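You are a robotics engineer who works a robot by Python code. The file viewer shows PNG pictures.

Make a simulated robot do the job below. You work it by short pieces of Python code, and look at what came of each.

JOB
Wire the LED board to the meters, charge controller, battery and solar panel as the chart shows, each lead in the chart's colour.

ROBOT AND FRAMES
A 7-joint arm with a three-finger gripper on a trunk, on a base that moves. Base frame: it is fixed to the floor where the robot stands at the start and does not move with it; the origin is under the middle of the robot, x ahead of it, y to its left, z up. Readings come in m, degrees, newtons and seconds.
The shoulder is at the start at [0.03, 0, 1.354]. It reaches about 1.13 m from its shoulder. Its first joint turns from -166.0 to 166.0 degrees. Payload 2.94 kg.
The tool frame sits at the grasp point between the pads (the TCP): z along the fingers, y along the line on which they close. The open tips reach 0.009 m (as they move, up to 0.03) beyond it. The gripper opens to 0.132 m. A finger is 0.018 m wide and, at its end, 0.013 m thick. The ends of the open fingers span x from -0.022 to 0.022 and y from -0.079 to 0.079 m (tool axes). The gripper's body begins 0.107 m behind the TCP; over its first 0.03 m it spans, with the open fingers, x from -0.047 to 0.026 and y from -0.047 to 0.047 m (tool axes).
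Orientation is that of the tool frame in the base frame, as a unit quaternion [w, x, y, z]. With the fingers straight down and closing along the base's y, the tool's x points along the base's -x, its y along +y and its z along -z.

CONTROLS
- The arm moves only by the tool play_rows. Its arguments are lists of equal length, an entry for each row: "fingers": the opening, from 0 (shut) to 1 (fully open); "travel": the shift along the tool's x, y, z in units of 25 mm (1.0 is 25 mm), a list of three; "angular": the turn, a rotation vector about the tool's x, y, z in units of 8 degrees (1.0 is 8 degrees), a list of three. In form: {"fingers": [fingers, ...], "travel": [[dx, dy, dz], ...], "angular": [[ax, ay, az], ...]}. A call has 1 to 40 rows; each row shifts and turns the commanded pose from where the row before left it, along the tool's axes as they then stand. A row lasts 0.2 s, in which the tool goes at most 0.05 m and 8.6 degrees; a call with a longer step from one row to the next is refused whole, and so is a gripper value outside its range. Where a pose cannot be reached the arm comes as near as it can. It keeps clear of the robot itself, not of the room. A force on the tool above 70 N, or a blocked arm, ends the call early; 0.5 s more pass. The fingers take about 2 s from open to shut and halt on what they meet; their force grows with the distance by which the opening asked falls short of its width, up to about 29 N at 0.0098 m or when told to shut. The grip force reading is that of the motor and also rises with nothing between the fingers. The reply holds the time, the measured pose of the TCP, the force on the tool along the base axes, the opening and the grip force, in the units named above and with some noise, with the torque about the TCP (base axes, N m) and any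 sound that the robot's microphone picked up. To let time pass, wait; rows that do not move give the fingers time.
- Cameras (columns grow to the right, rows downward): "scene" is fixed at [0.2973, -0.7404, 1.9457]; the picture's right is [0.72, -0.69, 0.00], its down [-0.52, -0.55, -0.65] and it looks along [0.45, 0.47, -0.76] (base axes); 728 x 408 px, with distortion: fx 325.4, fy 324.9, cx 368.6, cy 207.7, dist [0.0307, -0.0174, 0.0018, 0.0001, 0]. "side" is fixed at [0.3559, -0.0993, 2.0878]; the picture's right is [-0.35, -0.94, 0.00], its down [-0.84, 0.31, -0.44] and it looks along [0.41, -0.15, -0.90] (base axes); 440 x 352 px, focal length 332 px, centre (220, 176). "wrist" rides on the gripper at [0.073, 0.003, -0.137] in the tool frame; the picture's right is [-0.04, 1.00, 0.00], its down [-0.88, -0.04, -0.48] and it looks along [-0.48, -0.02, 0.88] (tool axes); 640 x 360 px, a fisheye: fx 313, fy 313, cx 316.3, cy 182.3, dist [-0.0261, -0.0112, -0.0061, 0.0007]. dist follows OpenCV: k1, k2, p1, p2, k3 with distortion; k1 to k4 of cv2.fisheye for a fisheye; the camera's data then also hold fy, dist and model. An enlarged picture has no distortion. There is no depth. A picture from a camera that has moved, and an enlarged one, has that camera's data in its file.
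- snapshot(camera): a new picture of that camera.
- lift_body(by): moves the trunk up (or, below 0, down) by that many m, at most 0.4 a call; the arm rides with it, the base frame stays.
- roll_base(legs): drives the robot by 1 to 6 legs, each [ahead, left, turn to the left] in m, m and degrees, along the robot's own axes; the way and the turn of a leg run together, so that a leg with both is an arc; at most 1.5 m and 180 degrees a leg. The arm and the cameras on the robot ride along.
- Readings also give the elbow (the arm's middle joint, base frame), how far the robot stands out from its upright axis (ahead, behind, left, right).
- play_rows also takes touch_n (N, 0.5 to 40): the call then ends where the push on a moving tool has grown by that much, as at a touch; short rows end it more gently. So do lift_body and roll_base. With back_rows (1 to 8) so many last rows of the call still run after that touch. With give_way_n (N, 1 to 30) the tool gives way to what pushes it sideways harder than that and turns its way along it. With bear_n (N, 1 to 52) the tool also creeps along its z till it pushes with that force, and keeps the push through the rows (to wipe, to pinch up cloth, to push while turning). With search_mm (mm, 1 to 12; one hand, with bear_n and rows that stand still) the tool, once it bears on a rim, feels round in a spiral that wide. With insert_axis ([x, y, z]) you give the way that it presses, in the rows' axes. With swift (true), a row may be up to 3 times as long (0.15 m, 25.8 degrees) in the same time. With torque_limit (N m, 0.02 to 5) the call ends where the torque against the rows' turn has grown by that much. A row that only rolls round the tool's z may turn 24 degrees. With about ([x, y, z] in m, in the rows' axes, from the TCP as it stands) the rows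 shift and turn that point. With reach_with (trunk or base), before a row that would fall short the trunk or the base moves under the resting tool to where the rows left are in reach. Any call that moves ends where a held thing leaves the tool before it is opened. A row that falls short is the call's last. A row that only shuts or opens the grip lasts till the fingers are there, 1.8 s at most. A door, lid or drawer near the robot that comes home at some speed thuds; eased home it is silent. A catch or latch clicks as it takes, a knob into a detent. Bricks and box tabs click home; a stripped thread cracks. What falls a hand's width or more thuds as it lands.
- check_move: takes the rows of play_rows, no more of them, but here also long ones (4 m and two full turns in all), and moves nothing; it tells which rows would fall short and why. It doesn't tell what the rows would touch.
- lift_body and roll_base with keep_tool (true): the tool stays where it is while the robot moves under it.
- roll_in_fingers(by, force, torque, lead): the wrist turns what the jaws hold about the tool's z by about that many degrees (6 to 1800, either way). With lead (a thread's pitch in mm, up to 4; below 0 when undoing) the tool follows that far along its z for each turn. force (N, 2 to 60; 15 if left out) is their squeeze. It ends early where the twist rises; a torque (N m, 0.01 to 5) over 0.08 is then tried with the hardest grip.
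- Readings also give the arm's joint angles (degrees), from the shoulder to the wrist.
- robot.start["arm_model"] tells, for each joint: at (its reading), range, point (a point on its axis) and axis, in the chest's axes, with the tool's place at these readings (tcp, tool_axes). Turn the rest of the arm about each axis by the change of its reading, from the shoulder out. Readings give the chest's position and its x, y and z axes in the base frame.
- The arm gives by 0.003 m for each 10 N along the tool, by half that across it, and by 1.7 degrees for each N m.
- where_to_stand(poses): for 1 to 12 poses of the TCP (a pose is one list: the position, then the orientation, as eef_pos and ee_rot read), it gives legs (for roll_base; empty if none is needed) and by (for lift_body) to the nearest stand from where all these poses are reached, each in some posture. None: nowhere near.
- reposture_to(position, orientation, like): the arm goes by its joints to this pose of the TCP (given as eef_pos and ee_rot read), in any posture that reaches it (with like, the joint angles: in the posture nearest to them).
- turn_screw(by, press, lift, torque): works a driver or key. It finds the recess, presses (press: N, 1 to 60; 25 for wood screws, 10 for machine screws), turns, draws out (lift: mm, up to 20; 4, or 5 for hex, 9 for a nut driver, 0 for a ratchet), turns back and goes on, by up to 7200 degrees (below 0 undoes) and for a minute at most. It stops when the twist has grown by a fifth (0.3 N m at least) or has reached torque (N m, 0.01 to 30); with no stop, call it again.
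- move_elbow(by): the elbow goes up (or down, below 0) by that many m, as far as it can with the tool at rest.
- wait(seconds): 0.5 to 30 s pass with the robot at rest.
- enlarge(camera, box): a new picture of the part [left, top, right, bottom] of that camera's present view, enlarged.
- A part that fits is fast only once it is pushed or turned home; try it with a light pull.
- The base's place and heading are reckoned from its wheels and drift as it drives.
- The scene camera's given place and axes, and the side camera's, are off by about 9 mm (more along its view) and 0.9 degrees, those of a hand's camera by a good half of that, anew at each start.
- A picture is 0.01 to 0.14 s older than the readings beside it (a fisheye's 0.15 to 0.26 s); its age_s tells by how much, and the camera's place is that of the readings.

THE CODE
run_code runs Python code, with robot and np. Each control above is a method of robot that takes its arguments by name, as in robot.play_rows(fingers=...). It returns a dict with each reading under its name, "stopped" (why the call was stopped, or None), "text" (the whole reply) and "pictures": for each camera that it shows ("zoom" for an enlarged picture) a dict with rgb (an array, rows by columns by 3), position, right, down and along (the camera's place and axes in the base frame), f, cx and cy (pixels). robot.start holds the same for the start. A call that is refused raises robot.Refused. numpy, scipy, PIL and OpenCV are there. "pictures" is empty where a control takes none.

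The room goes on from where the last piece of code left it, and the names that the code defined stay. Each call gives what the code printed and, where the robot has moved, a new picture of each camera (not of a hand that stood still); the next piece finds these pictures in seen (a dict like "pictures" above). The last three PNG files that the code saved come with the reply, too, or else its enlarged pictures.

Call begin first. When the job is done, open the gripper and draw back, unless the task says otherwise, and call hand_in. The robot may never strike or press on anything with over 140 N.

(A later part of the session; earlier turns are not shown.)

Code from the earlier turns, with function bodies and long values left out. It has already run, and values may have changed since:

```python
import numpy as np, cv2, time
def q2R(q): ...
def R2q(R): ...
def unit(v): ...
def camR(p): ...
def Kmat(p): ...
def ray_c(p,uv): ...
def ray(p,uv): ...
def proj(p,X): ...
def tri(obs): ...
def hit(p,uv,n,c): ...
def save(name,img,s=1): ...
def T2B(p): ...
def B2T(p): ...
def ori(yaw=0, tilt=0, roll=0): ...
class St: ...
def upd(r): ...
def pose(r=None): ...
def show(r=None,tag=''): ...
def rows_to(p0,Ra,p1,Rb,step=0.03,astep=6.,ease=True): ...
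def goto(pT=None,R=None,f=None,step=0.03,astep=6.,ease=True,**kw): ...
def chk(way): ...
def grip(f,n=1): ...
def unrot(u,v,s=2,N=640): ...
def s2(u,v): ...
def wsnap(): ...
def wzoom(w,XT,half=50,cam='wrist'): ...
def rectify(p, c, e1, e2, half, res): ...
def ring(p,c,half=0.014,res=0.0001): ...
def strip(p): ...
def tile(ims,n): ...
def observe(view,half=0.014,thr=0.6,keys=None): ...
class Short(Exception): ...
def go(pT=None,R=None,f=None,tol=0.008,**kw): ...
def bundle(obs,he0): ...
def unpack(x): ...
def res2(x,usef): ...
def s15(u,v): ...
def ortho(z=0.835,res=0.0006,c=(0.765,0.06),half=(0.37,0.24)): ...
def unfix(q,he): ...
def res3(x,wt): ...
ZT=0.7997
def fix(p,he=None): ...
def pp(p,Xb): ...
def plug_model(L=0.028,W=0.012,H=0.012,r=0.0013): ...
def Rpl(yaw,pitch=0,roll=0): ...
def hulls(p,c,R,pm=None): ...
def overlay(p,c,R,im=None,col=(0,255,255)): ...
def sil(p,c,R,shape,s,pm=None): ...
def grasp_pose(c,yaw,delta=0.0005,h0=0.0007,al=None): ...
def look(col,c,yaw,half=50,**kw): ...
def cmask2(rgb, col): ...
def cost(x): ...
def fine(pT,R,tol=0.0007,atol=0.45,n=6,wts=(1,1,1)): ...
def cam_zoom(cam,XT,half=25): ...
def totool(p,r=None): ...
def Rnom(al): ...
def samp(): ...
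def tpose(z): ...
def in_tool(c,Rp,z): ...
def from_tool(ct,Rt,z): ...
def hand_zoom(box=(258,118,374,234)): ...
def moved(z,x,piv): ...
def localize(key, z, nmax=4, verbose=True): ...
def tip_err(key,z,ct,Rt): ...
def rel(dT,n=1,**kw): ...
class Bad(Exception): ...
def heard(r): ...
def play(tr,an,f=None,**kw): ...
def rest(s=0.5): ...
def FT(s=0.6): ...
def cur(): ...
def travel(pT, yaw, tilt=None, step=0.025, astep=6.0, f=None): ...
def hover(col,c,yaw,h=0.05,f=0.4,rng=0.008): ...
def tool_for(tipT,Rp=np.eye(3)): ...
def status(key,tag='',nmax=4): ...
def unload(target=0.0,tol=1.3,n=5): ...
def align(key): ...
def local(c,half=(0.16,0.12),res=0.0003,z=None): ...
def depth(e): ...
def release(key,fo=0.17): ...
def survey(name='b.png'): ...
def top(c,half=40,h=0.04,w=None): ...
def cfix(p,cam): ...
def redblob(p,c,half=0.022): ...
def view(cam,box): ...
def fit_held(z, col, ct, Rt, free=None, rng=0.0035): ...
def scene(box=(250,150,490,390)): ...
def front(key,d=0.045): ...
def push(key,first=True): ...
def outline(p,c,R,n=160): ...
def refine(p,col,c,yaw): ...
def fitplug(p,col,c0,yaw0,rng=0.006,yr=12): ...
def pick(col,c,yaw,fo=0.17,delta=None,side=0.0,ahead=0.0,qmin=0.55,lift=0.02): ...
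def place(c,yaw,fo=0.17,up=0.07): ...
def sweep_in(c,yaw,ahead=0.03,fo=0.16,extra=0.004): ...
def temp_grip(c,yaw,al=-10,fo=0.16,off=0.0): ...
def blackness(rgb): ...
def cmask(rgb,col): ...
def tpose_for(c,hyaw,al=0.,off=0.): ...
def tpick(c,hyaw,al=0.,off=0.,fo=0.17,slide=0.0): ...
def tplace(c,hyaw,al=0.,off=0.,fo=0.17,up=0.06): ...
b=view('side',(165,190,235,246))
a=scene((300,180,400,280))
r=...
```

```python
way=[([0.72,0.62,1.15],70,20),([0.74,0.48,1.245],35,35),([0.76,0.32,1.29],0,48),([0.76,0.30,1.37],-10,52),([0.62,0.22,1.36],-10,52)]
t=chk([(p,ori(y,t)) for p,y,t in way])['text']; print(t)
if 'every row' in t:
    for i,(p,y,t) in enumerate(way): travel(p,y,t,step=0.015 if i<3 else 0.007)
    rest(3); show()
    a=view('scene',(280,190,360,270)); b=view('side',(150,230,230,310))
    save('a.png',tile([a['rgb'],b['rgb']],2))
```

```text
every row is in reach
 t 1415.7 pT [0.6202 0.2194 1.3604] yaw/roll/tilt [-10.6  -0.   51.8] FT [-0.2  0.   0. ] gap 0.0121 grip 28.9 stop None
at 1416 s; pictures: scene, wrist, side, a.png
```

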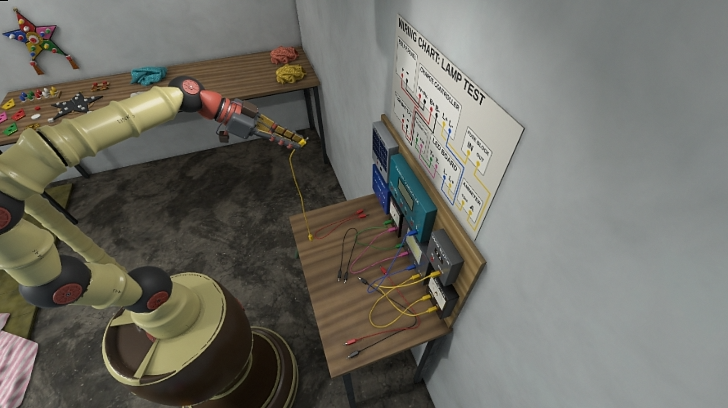

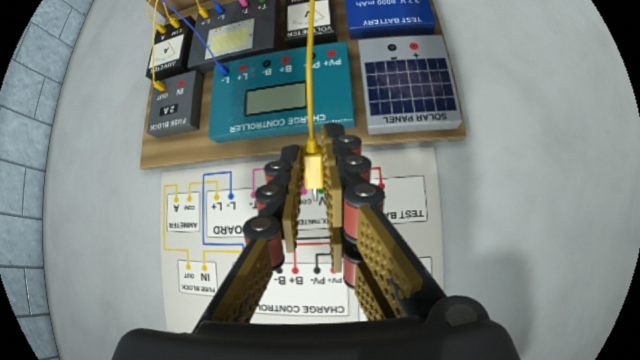

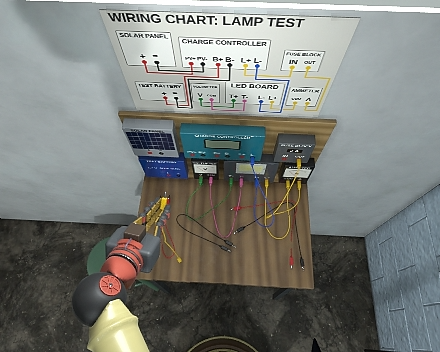

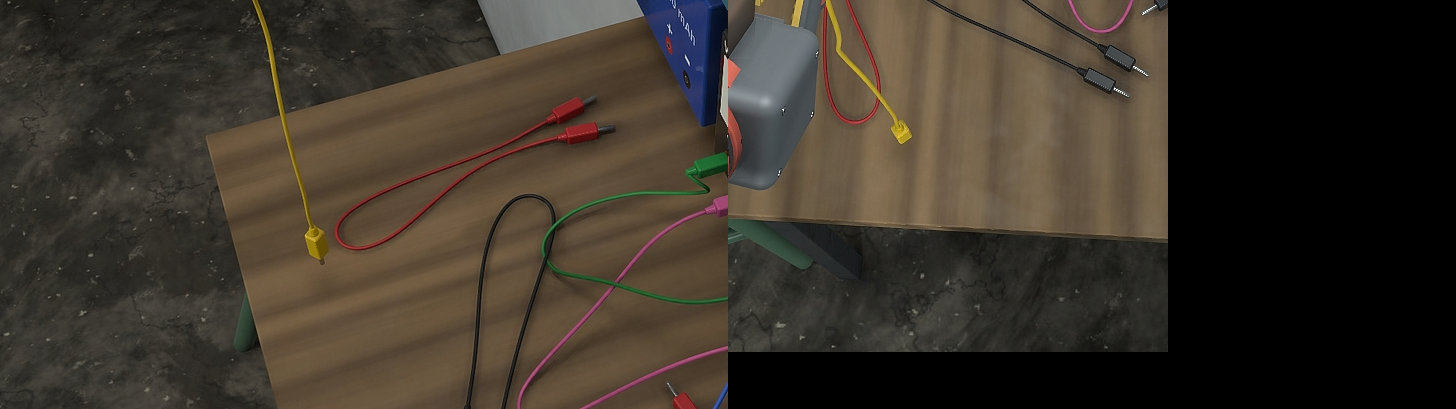

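```python
X,e=tri([(a,(317,243)),(b,(173,132))]); off=B2T(X)-cur()[0]; print(B2T(X),off,e)
def laydown(pin,dirdeg,off,yaws,angs=(2,8,18,30,42,55,68),tilts=(52,48,40,30,20,12,12)):
    # off: centre of the hanging plug from the TCP
    L=-off[2]+0.028; d=np.array([np.cos(np.radians(dirdeg)),np.sin(np.radians(dirdeg)),0]); P=np.array([pin[0],pin[1],ZT])
    o=np.array([-off[0],-off[1],0])
    travel(P+o+[0,0,L+0.03],*cur()[1:],step=0.006); rest(2); travel(P+o+[0,0,L+0.004],*cur()[1:],step=0.004); rest(0.5)
    for a_,y,t in zip(angs,yaws,tilts):
        r_=L-0.003-0.03*min(a_/45,1)
        travel(P+o*(1-a_/90)+d*r_*np.sin(np.radians(a_))+[0,0,r_*np.cos(np.radians(a_))],y,t,step=0.012)
laydown([0.592,0.36],-90,off,yaws=(-10,-15,-25,-40,-60,-80,-90))
show(); save('a.png',scene(),1.3)
```

```text
[0.6131 0.2298 0.8704] [-0.0071  0.0104 -0.49  ] [0.0005515774738701477, 0.0005515774738700082]
 t 1446.0 pT [ 0.5913 -0.0921  0.9808] yaw/roll/tilt [-89.8  -0.1  11.7] FT [-0.4  0.2  0.6] gap 0.0121 grip 28.8 stop None
at 1446 s; pictures: scene, wrist, side, a.png
```

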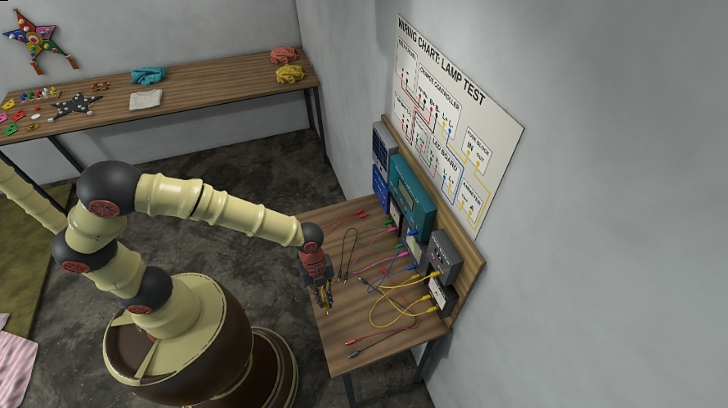

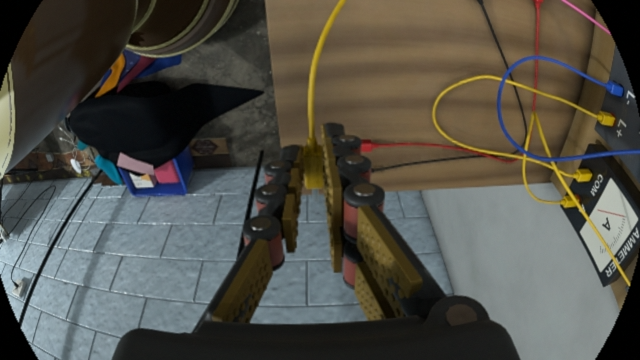

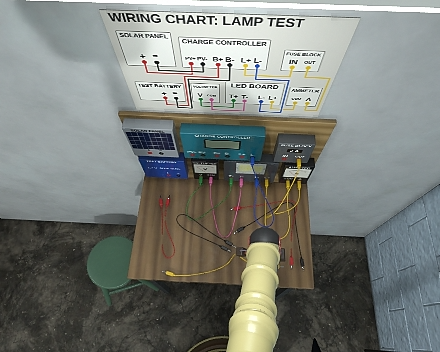

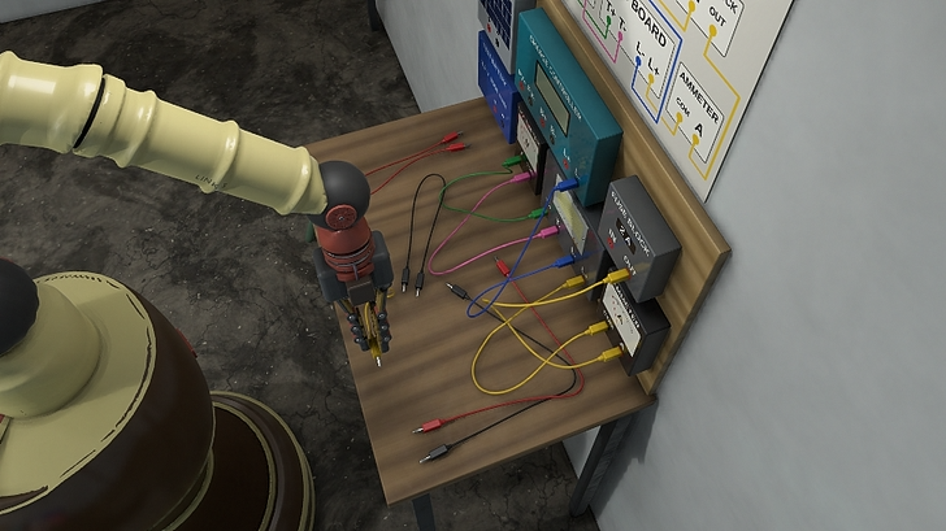

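```python
travel([0.60,-0.125,0.90],-90,step=0.01)
place([0.603,-0.14],-90)
travel([0.63,0.05,1.0],0,f=0.3); travel([0.62,0.2,0.98],60); rest()
save('a.png',local([0.60,0.26],0.09,0.0003)); save('b.png',scene(),1.3)
```

```text
at 1464 s; pictures: scene, wrist, side, a.png, b.png
```

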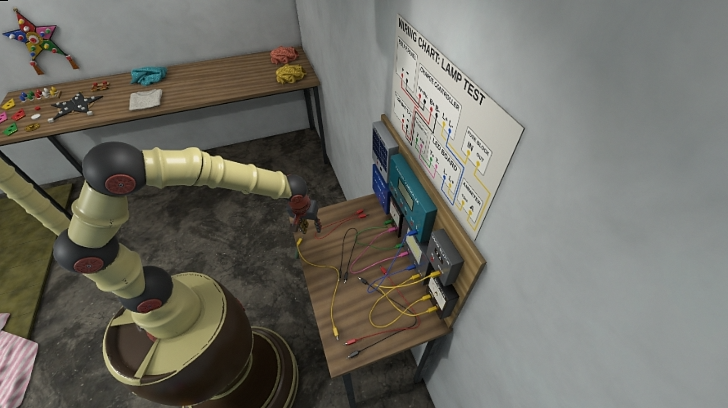

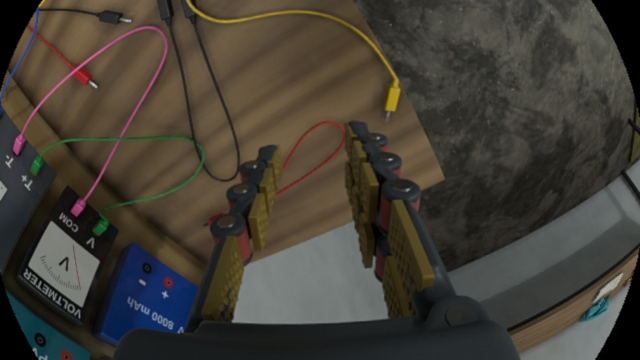

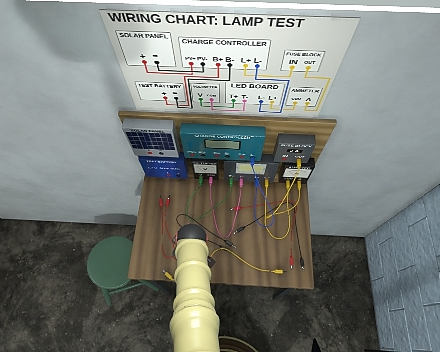

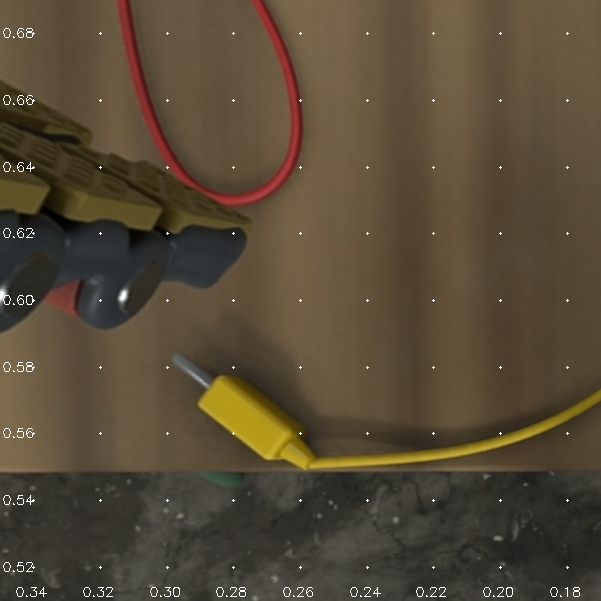

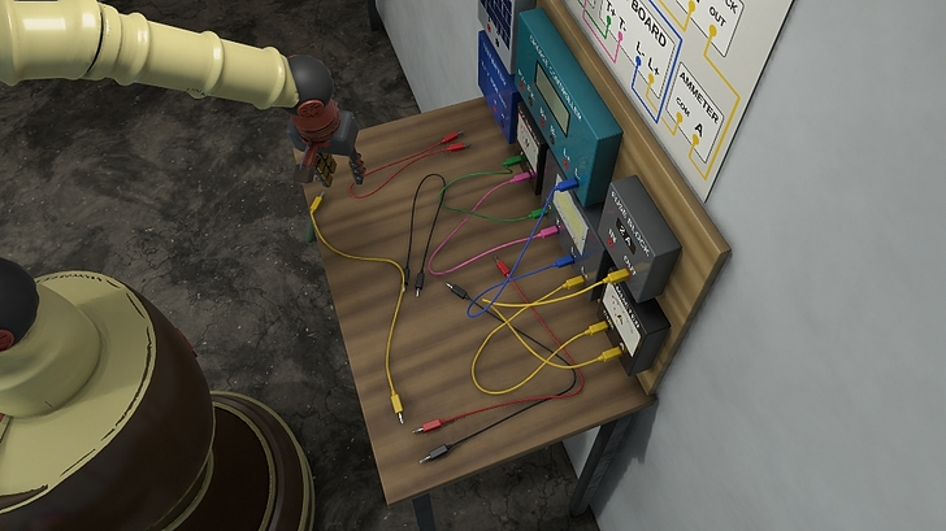

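```python
DEL=0.0021
travel([0.62,0.0,1.0],-30)
c,yaw,im0=hover('yellow',[0.603,-0.14],-90,f=0.3)
im=pick('yellow',c,yaw); save('a.png',tile([im0,im],2))
```

```text
plug yellow [ 0.6015 -0.1411  0.8057] -90.3 fill 0.964
at table: along -0.2 across -1.0 dz -0.7 eefz 0.8334 fit 0.97
gap 0.0119 grip 29.0 F [ 0.3  0.8 -0.6]
held [-0.0103 -0.0001  0.0306] [0.9 0. ] 3.61 gap 0.0119
at 1483 s; pictures: scene, wrist, side, a.png
```

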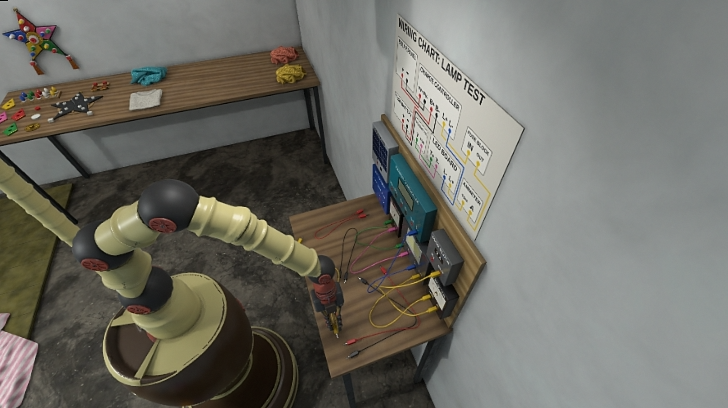

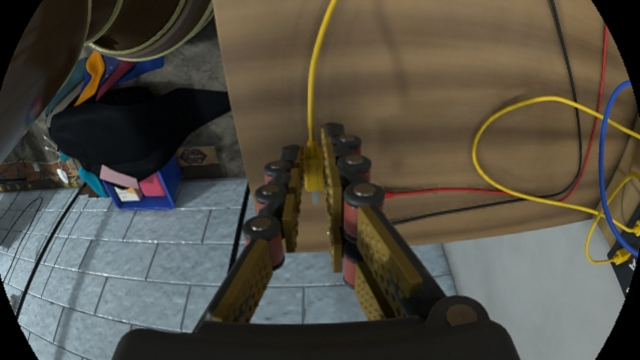

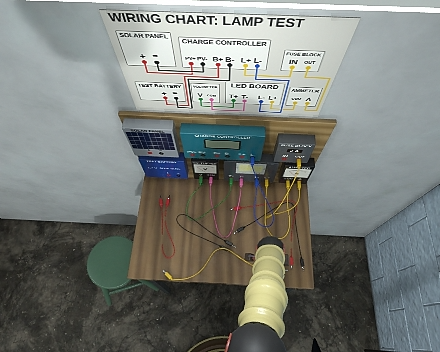

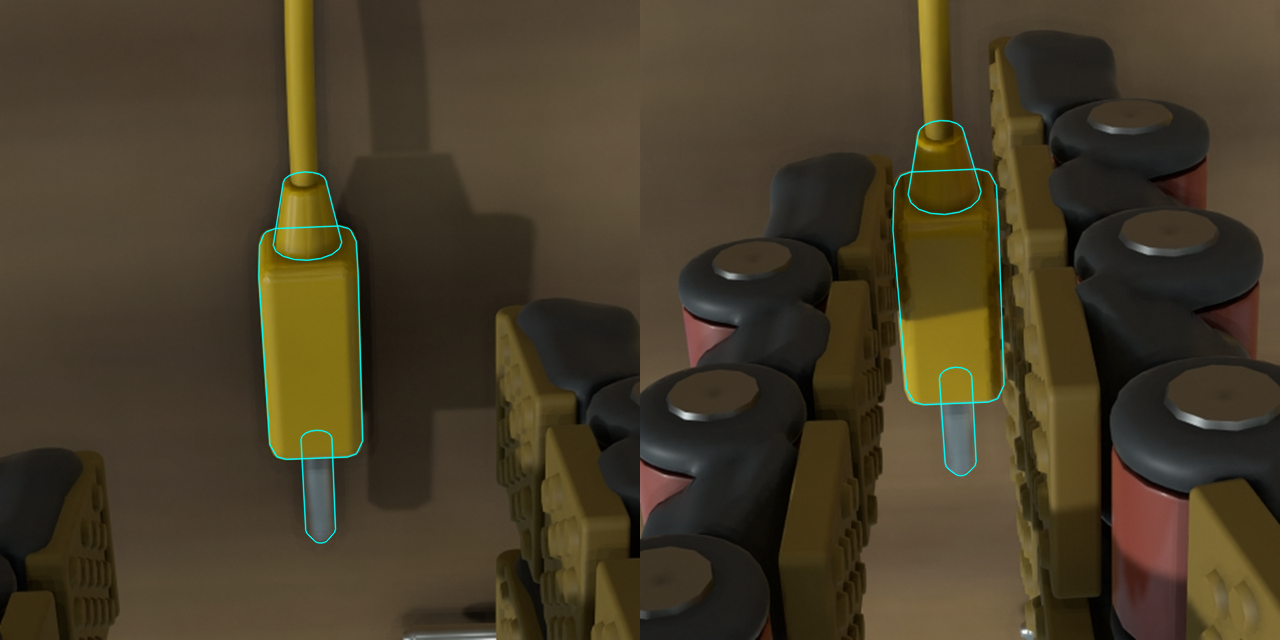

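```python
travel([0.65,-0.13,0.97],-75,step=0.012)
travel([0.73,-0.05,1.10],-30,step=0.012)
travel([0.80,0.022,1.115],0,step=0.012)
travel(front('cL+'),0,step=0.012)
im=align('cL+'); save('a.png',im); save('b.png',scene(),1.3)
```

```text
in hand [0. 0.] 4.95
far tip [-15.4  -0.5  -1.6] ang [0.2 0.  0.1] F [-0.4  0.1 -0.3] Tq [-0.    0.03 -0.02] gap 0.0119
near tip [-4.3 -0.3  1.8] ang [ 0.2 -0.   0.1] F [ 0.6 -0.5 -0.3] Tq [-0.03  0.01  0.02] gap 0.0119
near tip [-4.3 -0.3  1.8] ang [ 0.2 -0.   0.1] F [-0.2 -0.4 -0.3] Tq [ 0.    0.   -0.01] gap 0.0119
near tip [-3.3  0.4 -0.3] ang [0.2 0.2 0.1] F [ 0.2  0.1 -0.2] Tq [0.01 0.02 0.  ] gap 0.0119
near tip [-3.9  0.8  0.5] ang [0.2 0.2 0.1] F [1.  0.1 0.1] Tq [-0.    0.01  0.02] gap 0.0119
near tip [-4.5 -0.1  1.4] ang [0.1 0.2 0.1] F [-0.5 -0.6 -1.1] Tq [ 0.02 -0.02 -0.02] gap 0.0119
at 1503 s; pictures: scene, wrist, side, a.png, b.png
```

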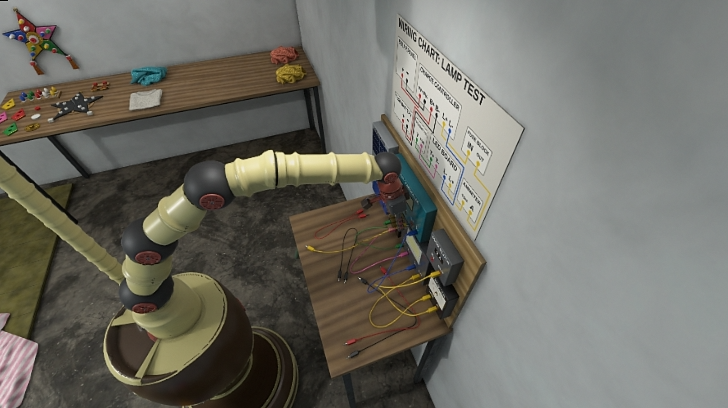

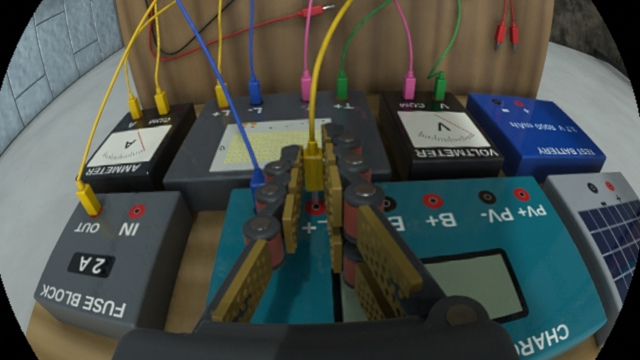

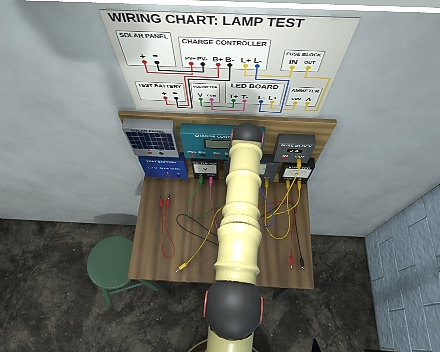

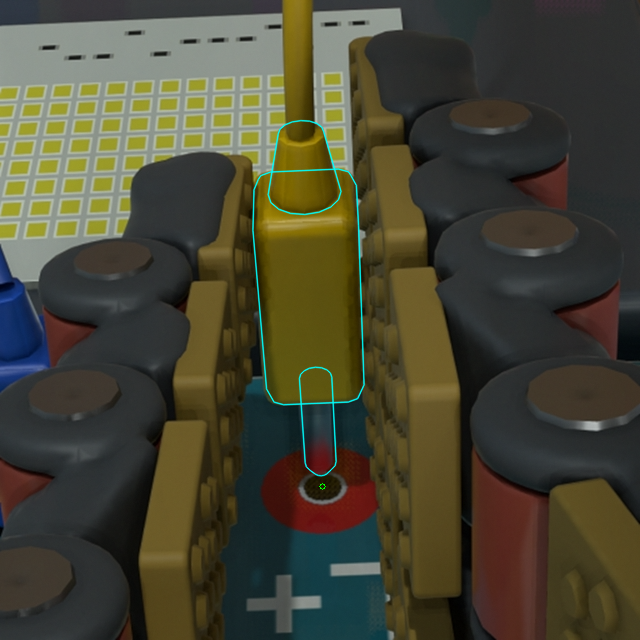

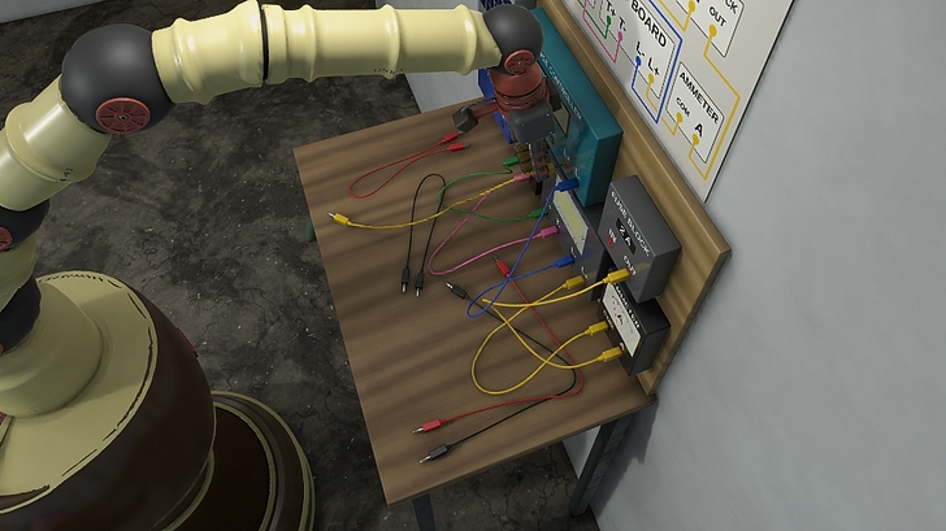

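```python
rel([0,0,-0.0005]); status('cL+','near')
im=push('cL+'); im2=release('cL+'); save('a.png',tile([im,im2],2))
```

```text
near tip [-3.5  0.8  0.5] ang [0.2 0.1 0.1] F [ 0.5  0.6 -0.4] Tq [-0.02 -0.01  0.  ] gap 0.0119
enter tip [3.3 0.4 0.3] ang [0.2 0.3 0.1] F [-1.1  1.   1.9] Tq [-0.01 -0.08  0.01] gap 0.0119
   SOUND 1511.6 ['heard: snap']
seat tip [16.1  0.3  0.2] ang [ 0.1 -0.8 -0.1] F [-16.7  -1.5   1. ] Tq [-0.02  0.27 -0.05] gap 0.0119
depth 16.3
pull tip [16.1  0.2  0.3] ang [ 0.3 -0.2  0.1] F [ 0.4 -0.8 -0.5] Tq [ 0.   -0.01  0.01] gap 0.0119
at 1525 s; pictures: scene, wrist, side, a.png
```

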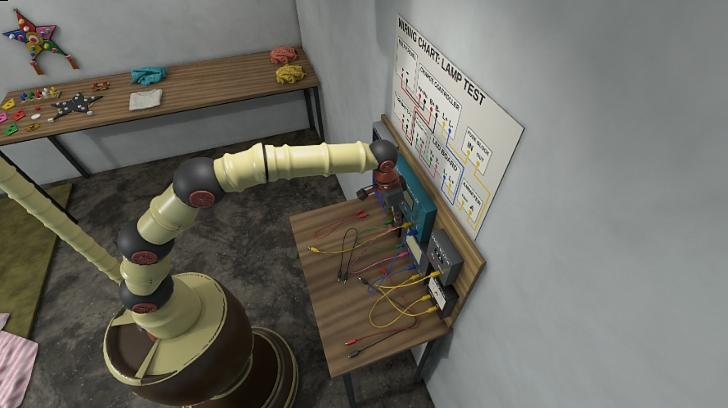

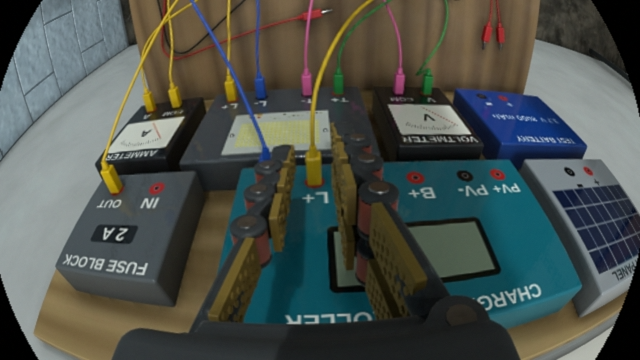

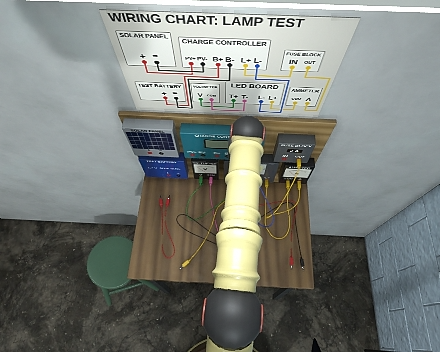

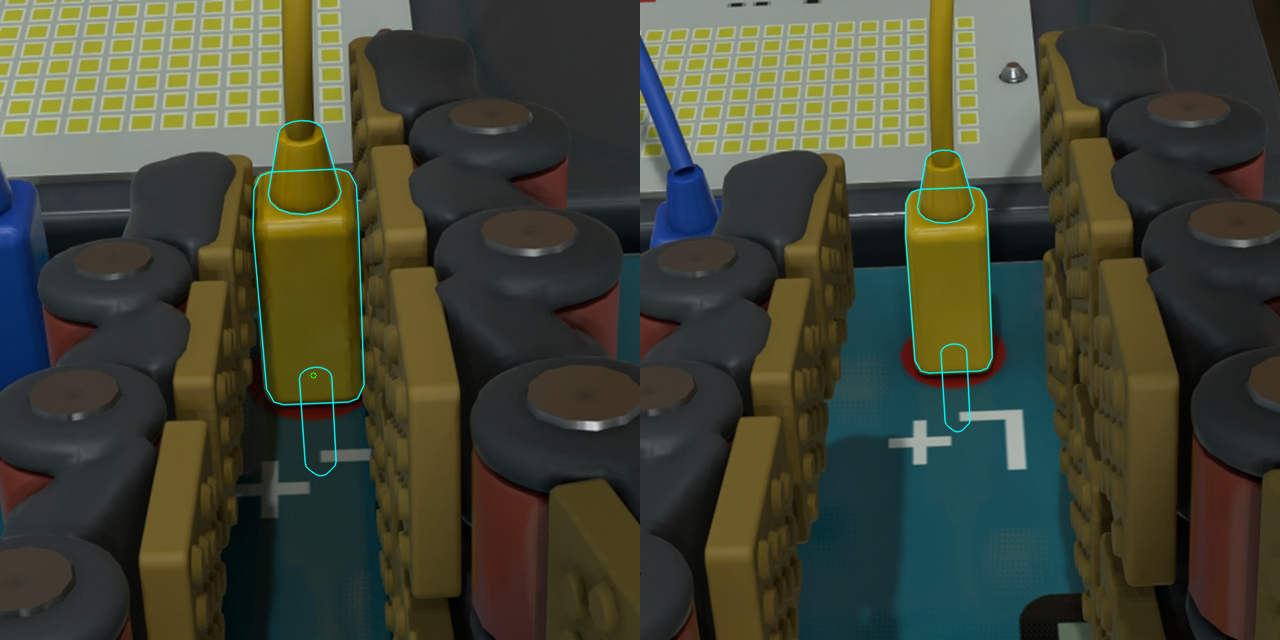

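```python
travel([0.80,0.04,1.18],0,12)
travel([0.64,0.20,1.10],70,12,f=0.3)
travel([0.63,0.20,0.98],140,12); rest()
save('a.png',local([0.61,0.21],0.08,0.00025))
```

```text
at 1534 s; pictures: scene, wrist, side, a.png
```

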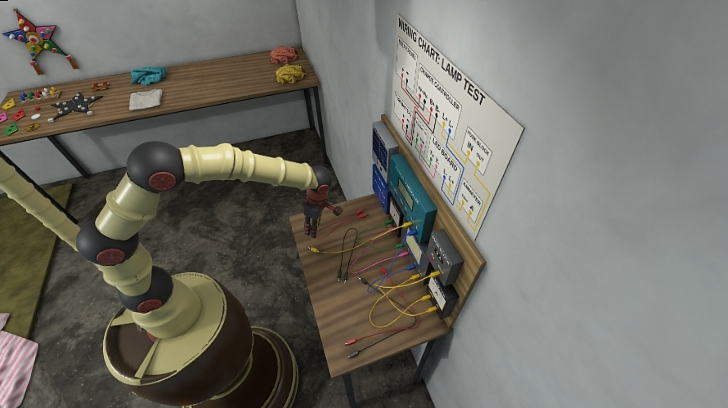

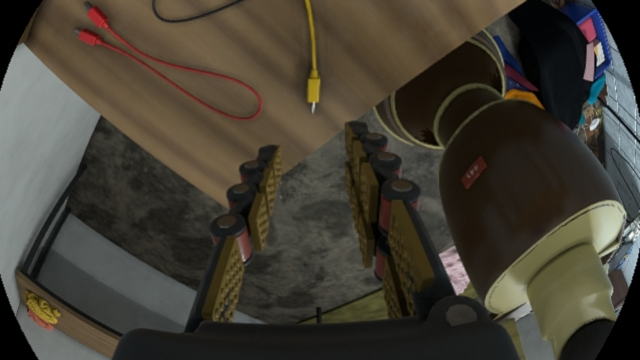

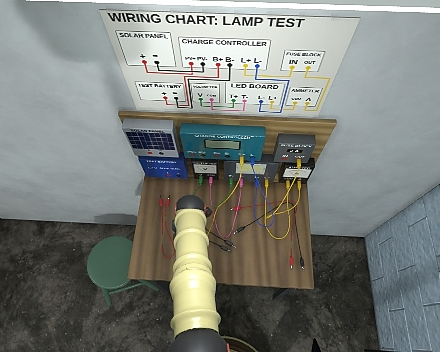

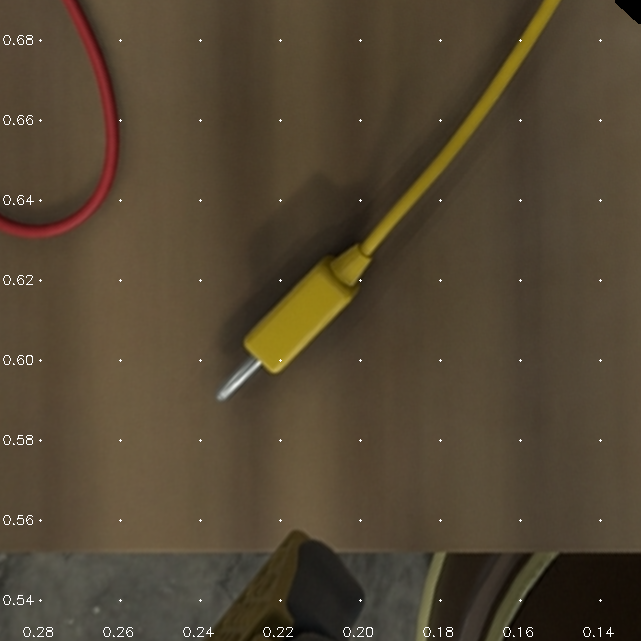

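```python
c,yaw,im0=hover('yellow',[0.612,0.214],135,f=0.3)
im=pick('yellow',c,yaw); save('a.png',tile([im0,im],2))
```

```text
plug yellow [0.6105 0.2138 0.8057] 135.3 fill 0.97
at table: along 1.3 across -0.8 dz -1.2 eefz 0.8327 fit 0.92
at table: along 1.1 across 0.7 dz 0.1 eefz 0.8328 fit 0.96
at table: along 0.7 across -0.3 dz 0.2 eefz 0.8338 fit 0.94
gap 0.0122 grip 29.5 F [ 0.3  0.3 -0.5]
held [-0.0106 -0.0001  0.0304] [0.1 0. ] 4.63 gap 0.0122
at 1555 s; pictures: scene, wrist, side, a.png
```

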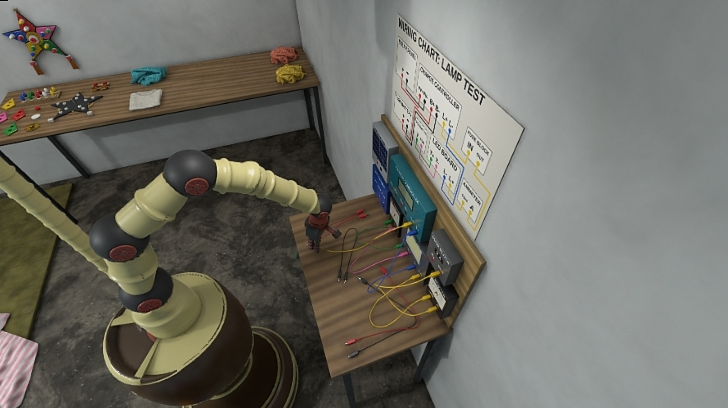

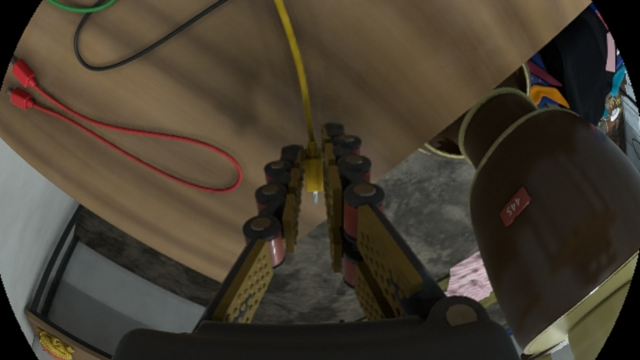

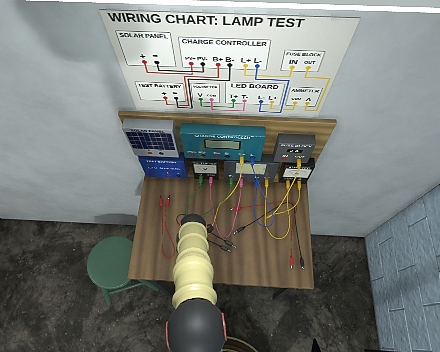

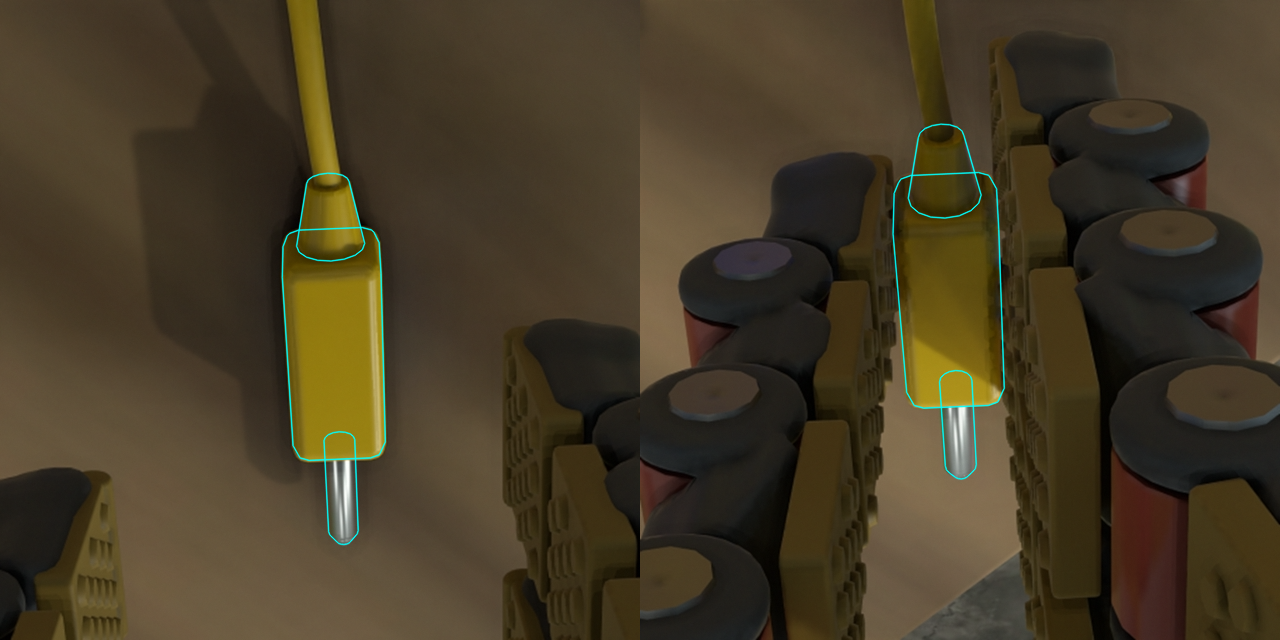

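```python
way=[([0.63,0.14,1.08],125,12),([0.68,0.02,1.24],90,12),([0.69,-0.06,1.24],0,12),([0.72,-0.14,1.14],0,12),(front('IN'),0,12)]
t=chk([(p,ori(y,t)) for p,y,t in way])['text']; print(t)
if 'every row' in t:
    for i,(p,y,t) in enumerate(way): travel(p,y,t,step=0.014)
    save('b.png',scene(),1.3)
    im=align('IN'); save('a.png',im)
```

```text
every row is in reach
in hand [-0.1  0. ] 3.06
far tip [-16.9  -0.7  -0.5] ang [ 0.3 -0.2  0.1] F [ 0.4 -0.2 -0.8] Tq [-0.01 -0.03 -0.01] gap 0.0122
near tip [-5.3 -0.8  1.2] ang [ 0.2 -0.1  0.1] F [ 0.7 -0.3 -0.6] Tq [ 0.01  0.   -0.02] gap 0.0122
near tip [-4.3 -0.1  0.2] ang [ 0.1 -0.1  0. ] F [-0.3 -0.6  0.2] Tq [-0.01 -0.   -0.01] gap 0.0122
at 1580 s; pictures: scene, wrist, side, b.png, a.png
```

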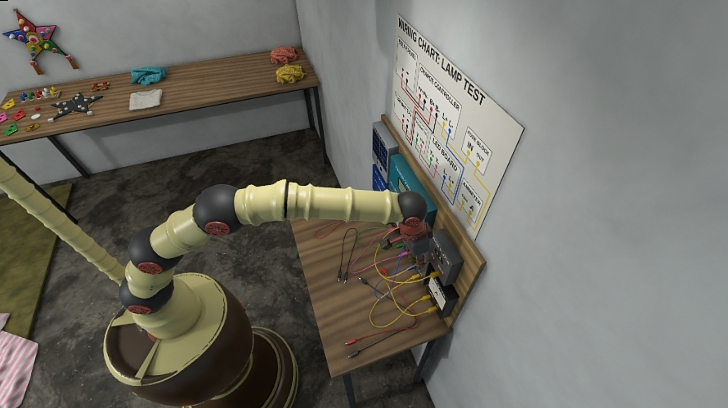

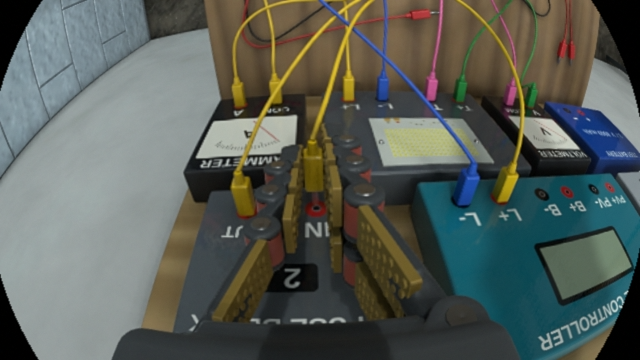

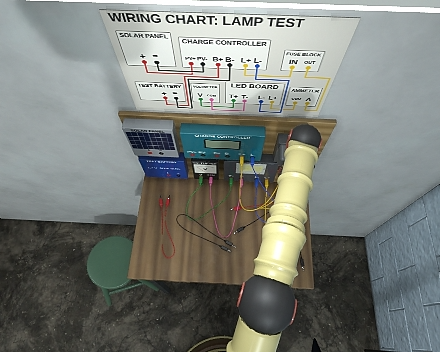

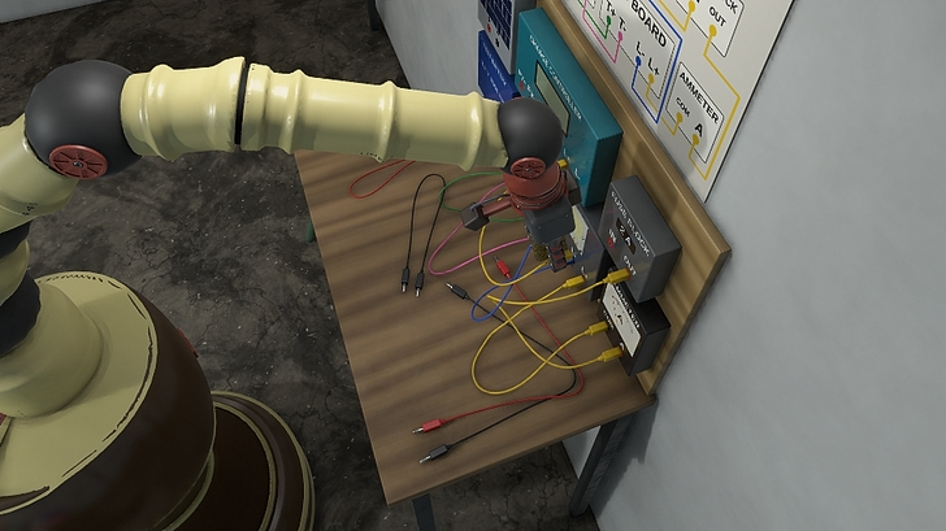

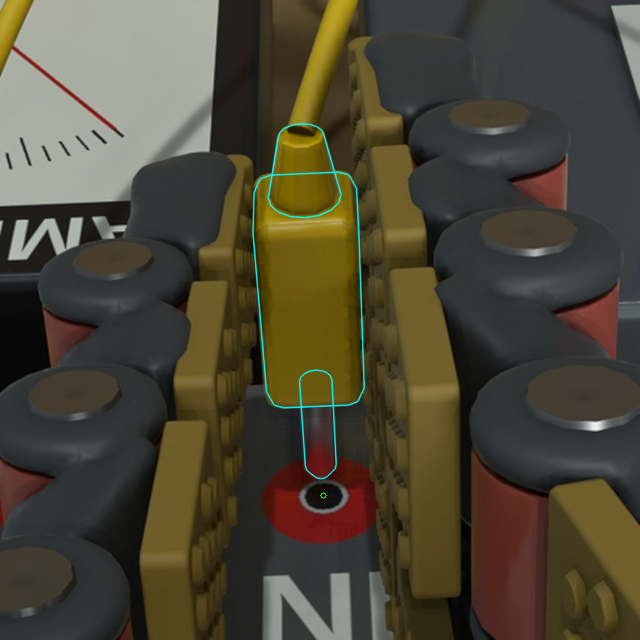

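```python
im=push('IN'); im2=release('IN'); save('a.png',tile([im,im2],2))
travel([0.80,-0.11,1.18],0,12)
survey(); save('c.png',scene(),1.3)
```

```text
enter tip [ 4.7  0.5 -0.1] ang [ 0.2 -0.5 -0. ] F [-1.2 -1.8 -2.3] Tq [-0.04  0.15 -0.09] gap 0.0122
   SOUND 1588.2 ['heard: snap']
seat tip [16.4  0.8 -0.5] ang [ 0.3 -1.   0.2] F [-16.7   1.9   2.3] Tq [0.04 0.29 0.09] gap 0.0122
depth 16.0
pull tip [16.1  0.3  0.2] ang [ 0.3 -0.   0. ] F [ 4.   0.  -0.1] Tq [-0.01 -0.09  0.02] gap 0.0122
at 1613 s; pictures: scene, wrist, side, a.png, b.png, c.png
```

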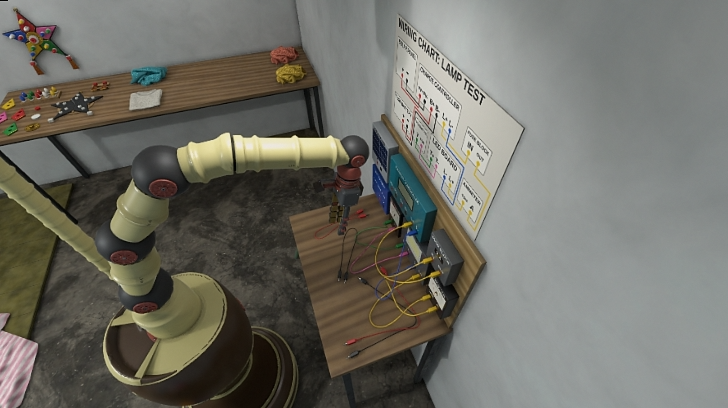

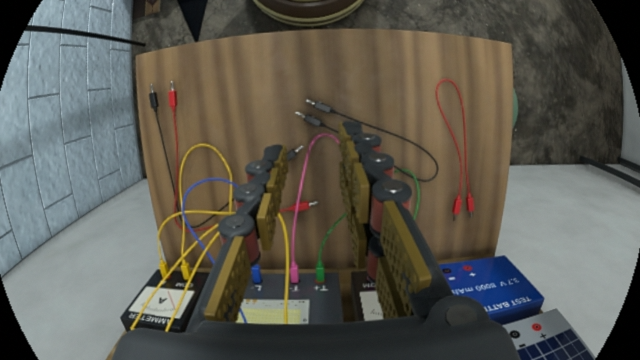

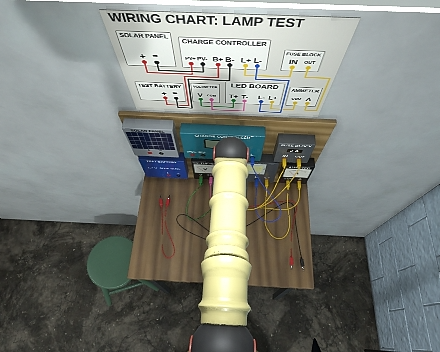

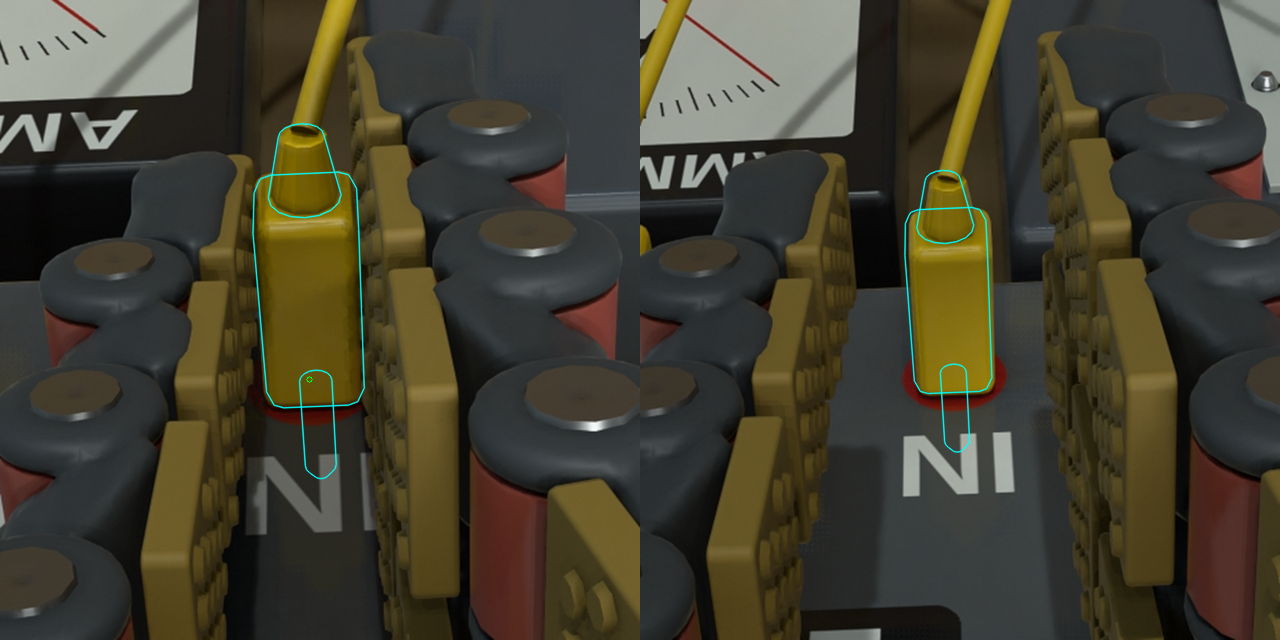

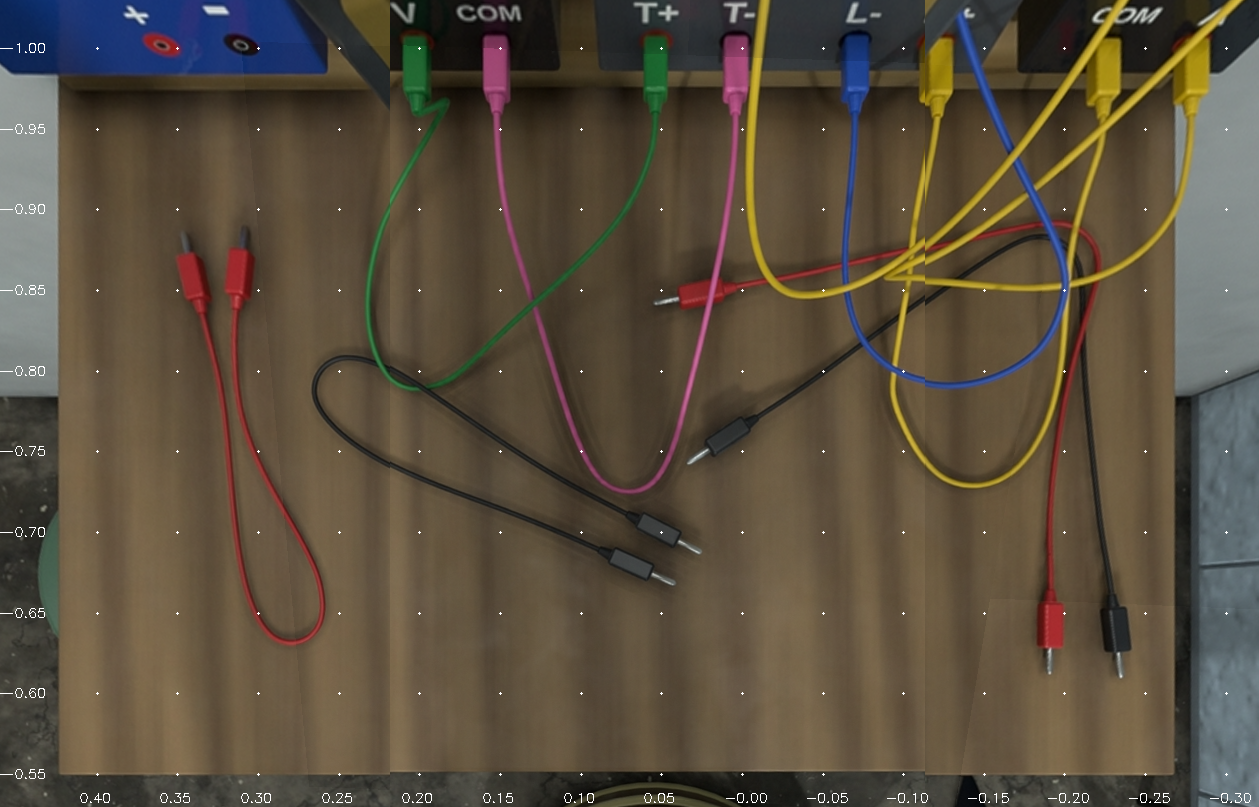

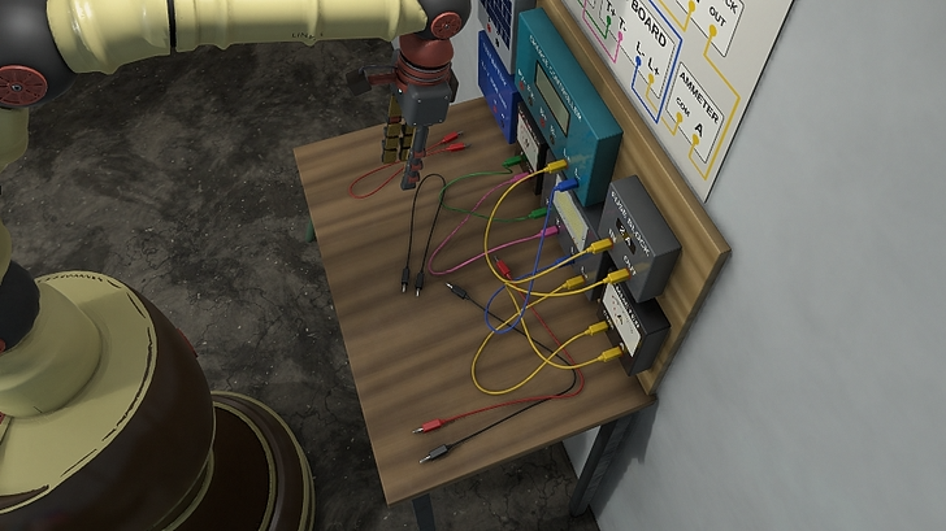

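```python
travel([0.68,0.09,1.0],-116,12,f=0.26)
c,yaw,im0=hover('black',[0.681,0.069],-116,f=0.26,rng=0.004)
c2,yaw2,z2=look('black',[0.703,0.053,ZT+0.006],-120,rng=0.004)
fw=np.array([np.cos(np.radians(yaw)),np.sin(np.radians(yaw)),0]); nrm=np.array([-fw[1],fw[0],0]); print((c2-c)@fw,(c2-c)@nrm)
save('a.png',tile([im0,overlay(z2,c2,Rpl(yaw2))],2))
```

```text
plug black [0.6781 0.0675 0.8057] -114.7 fill 0.762
plug black [0.7077 0.0367 0.8057] -89.0 fill 0.28
0.01561991562540569 0.039738747293244246
at 1620 s; pictures: scene, wrist, side, a.png
```

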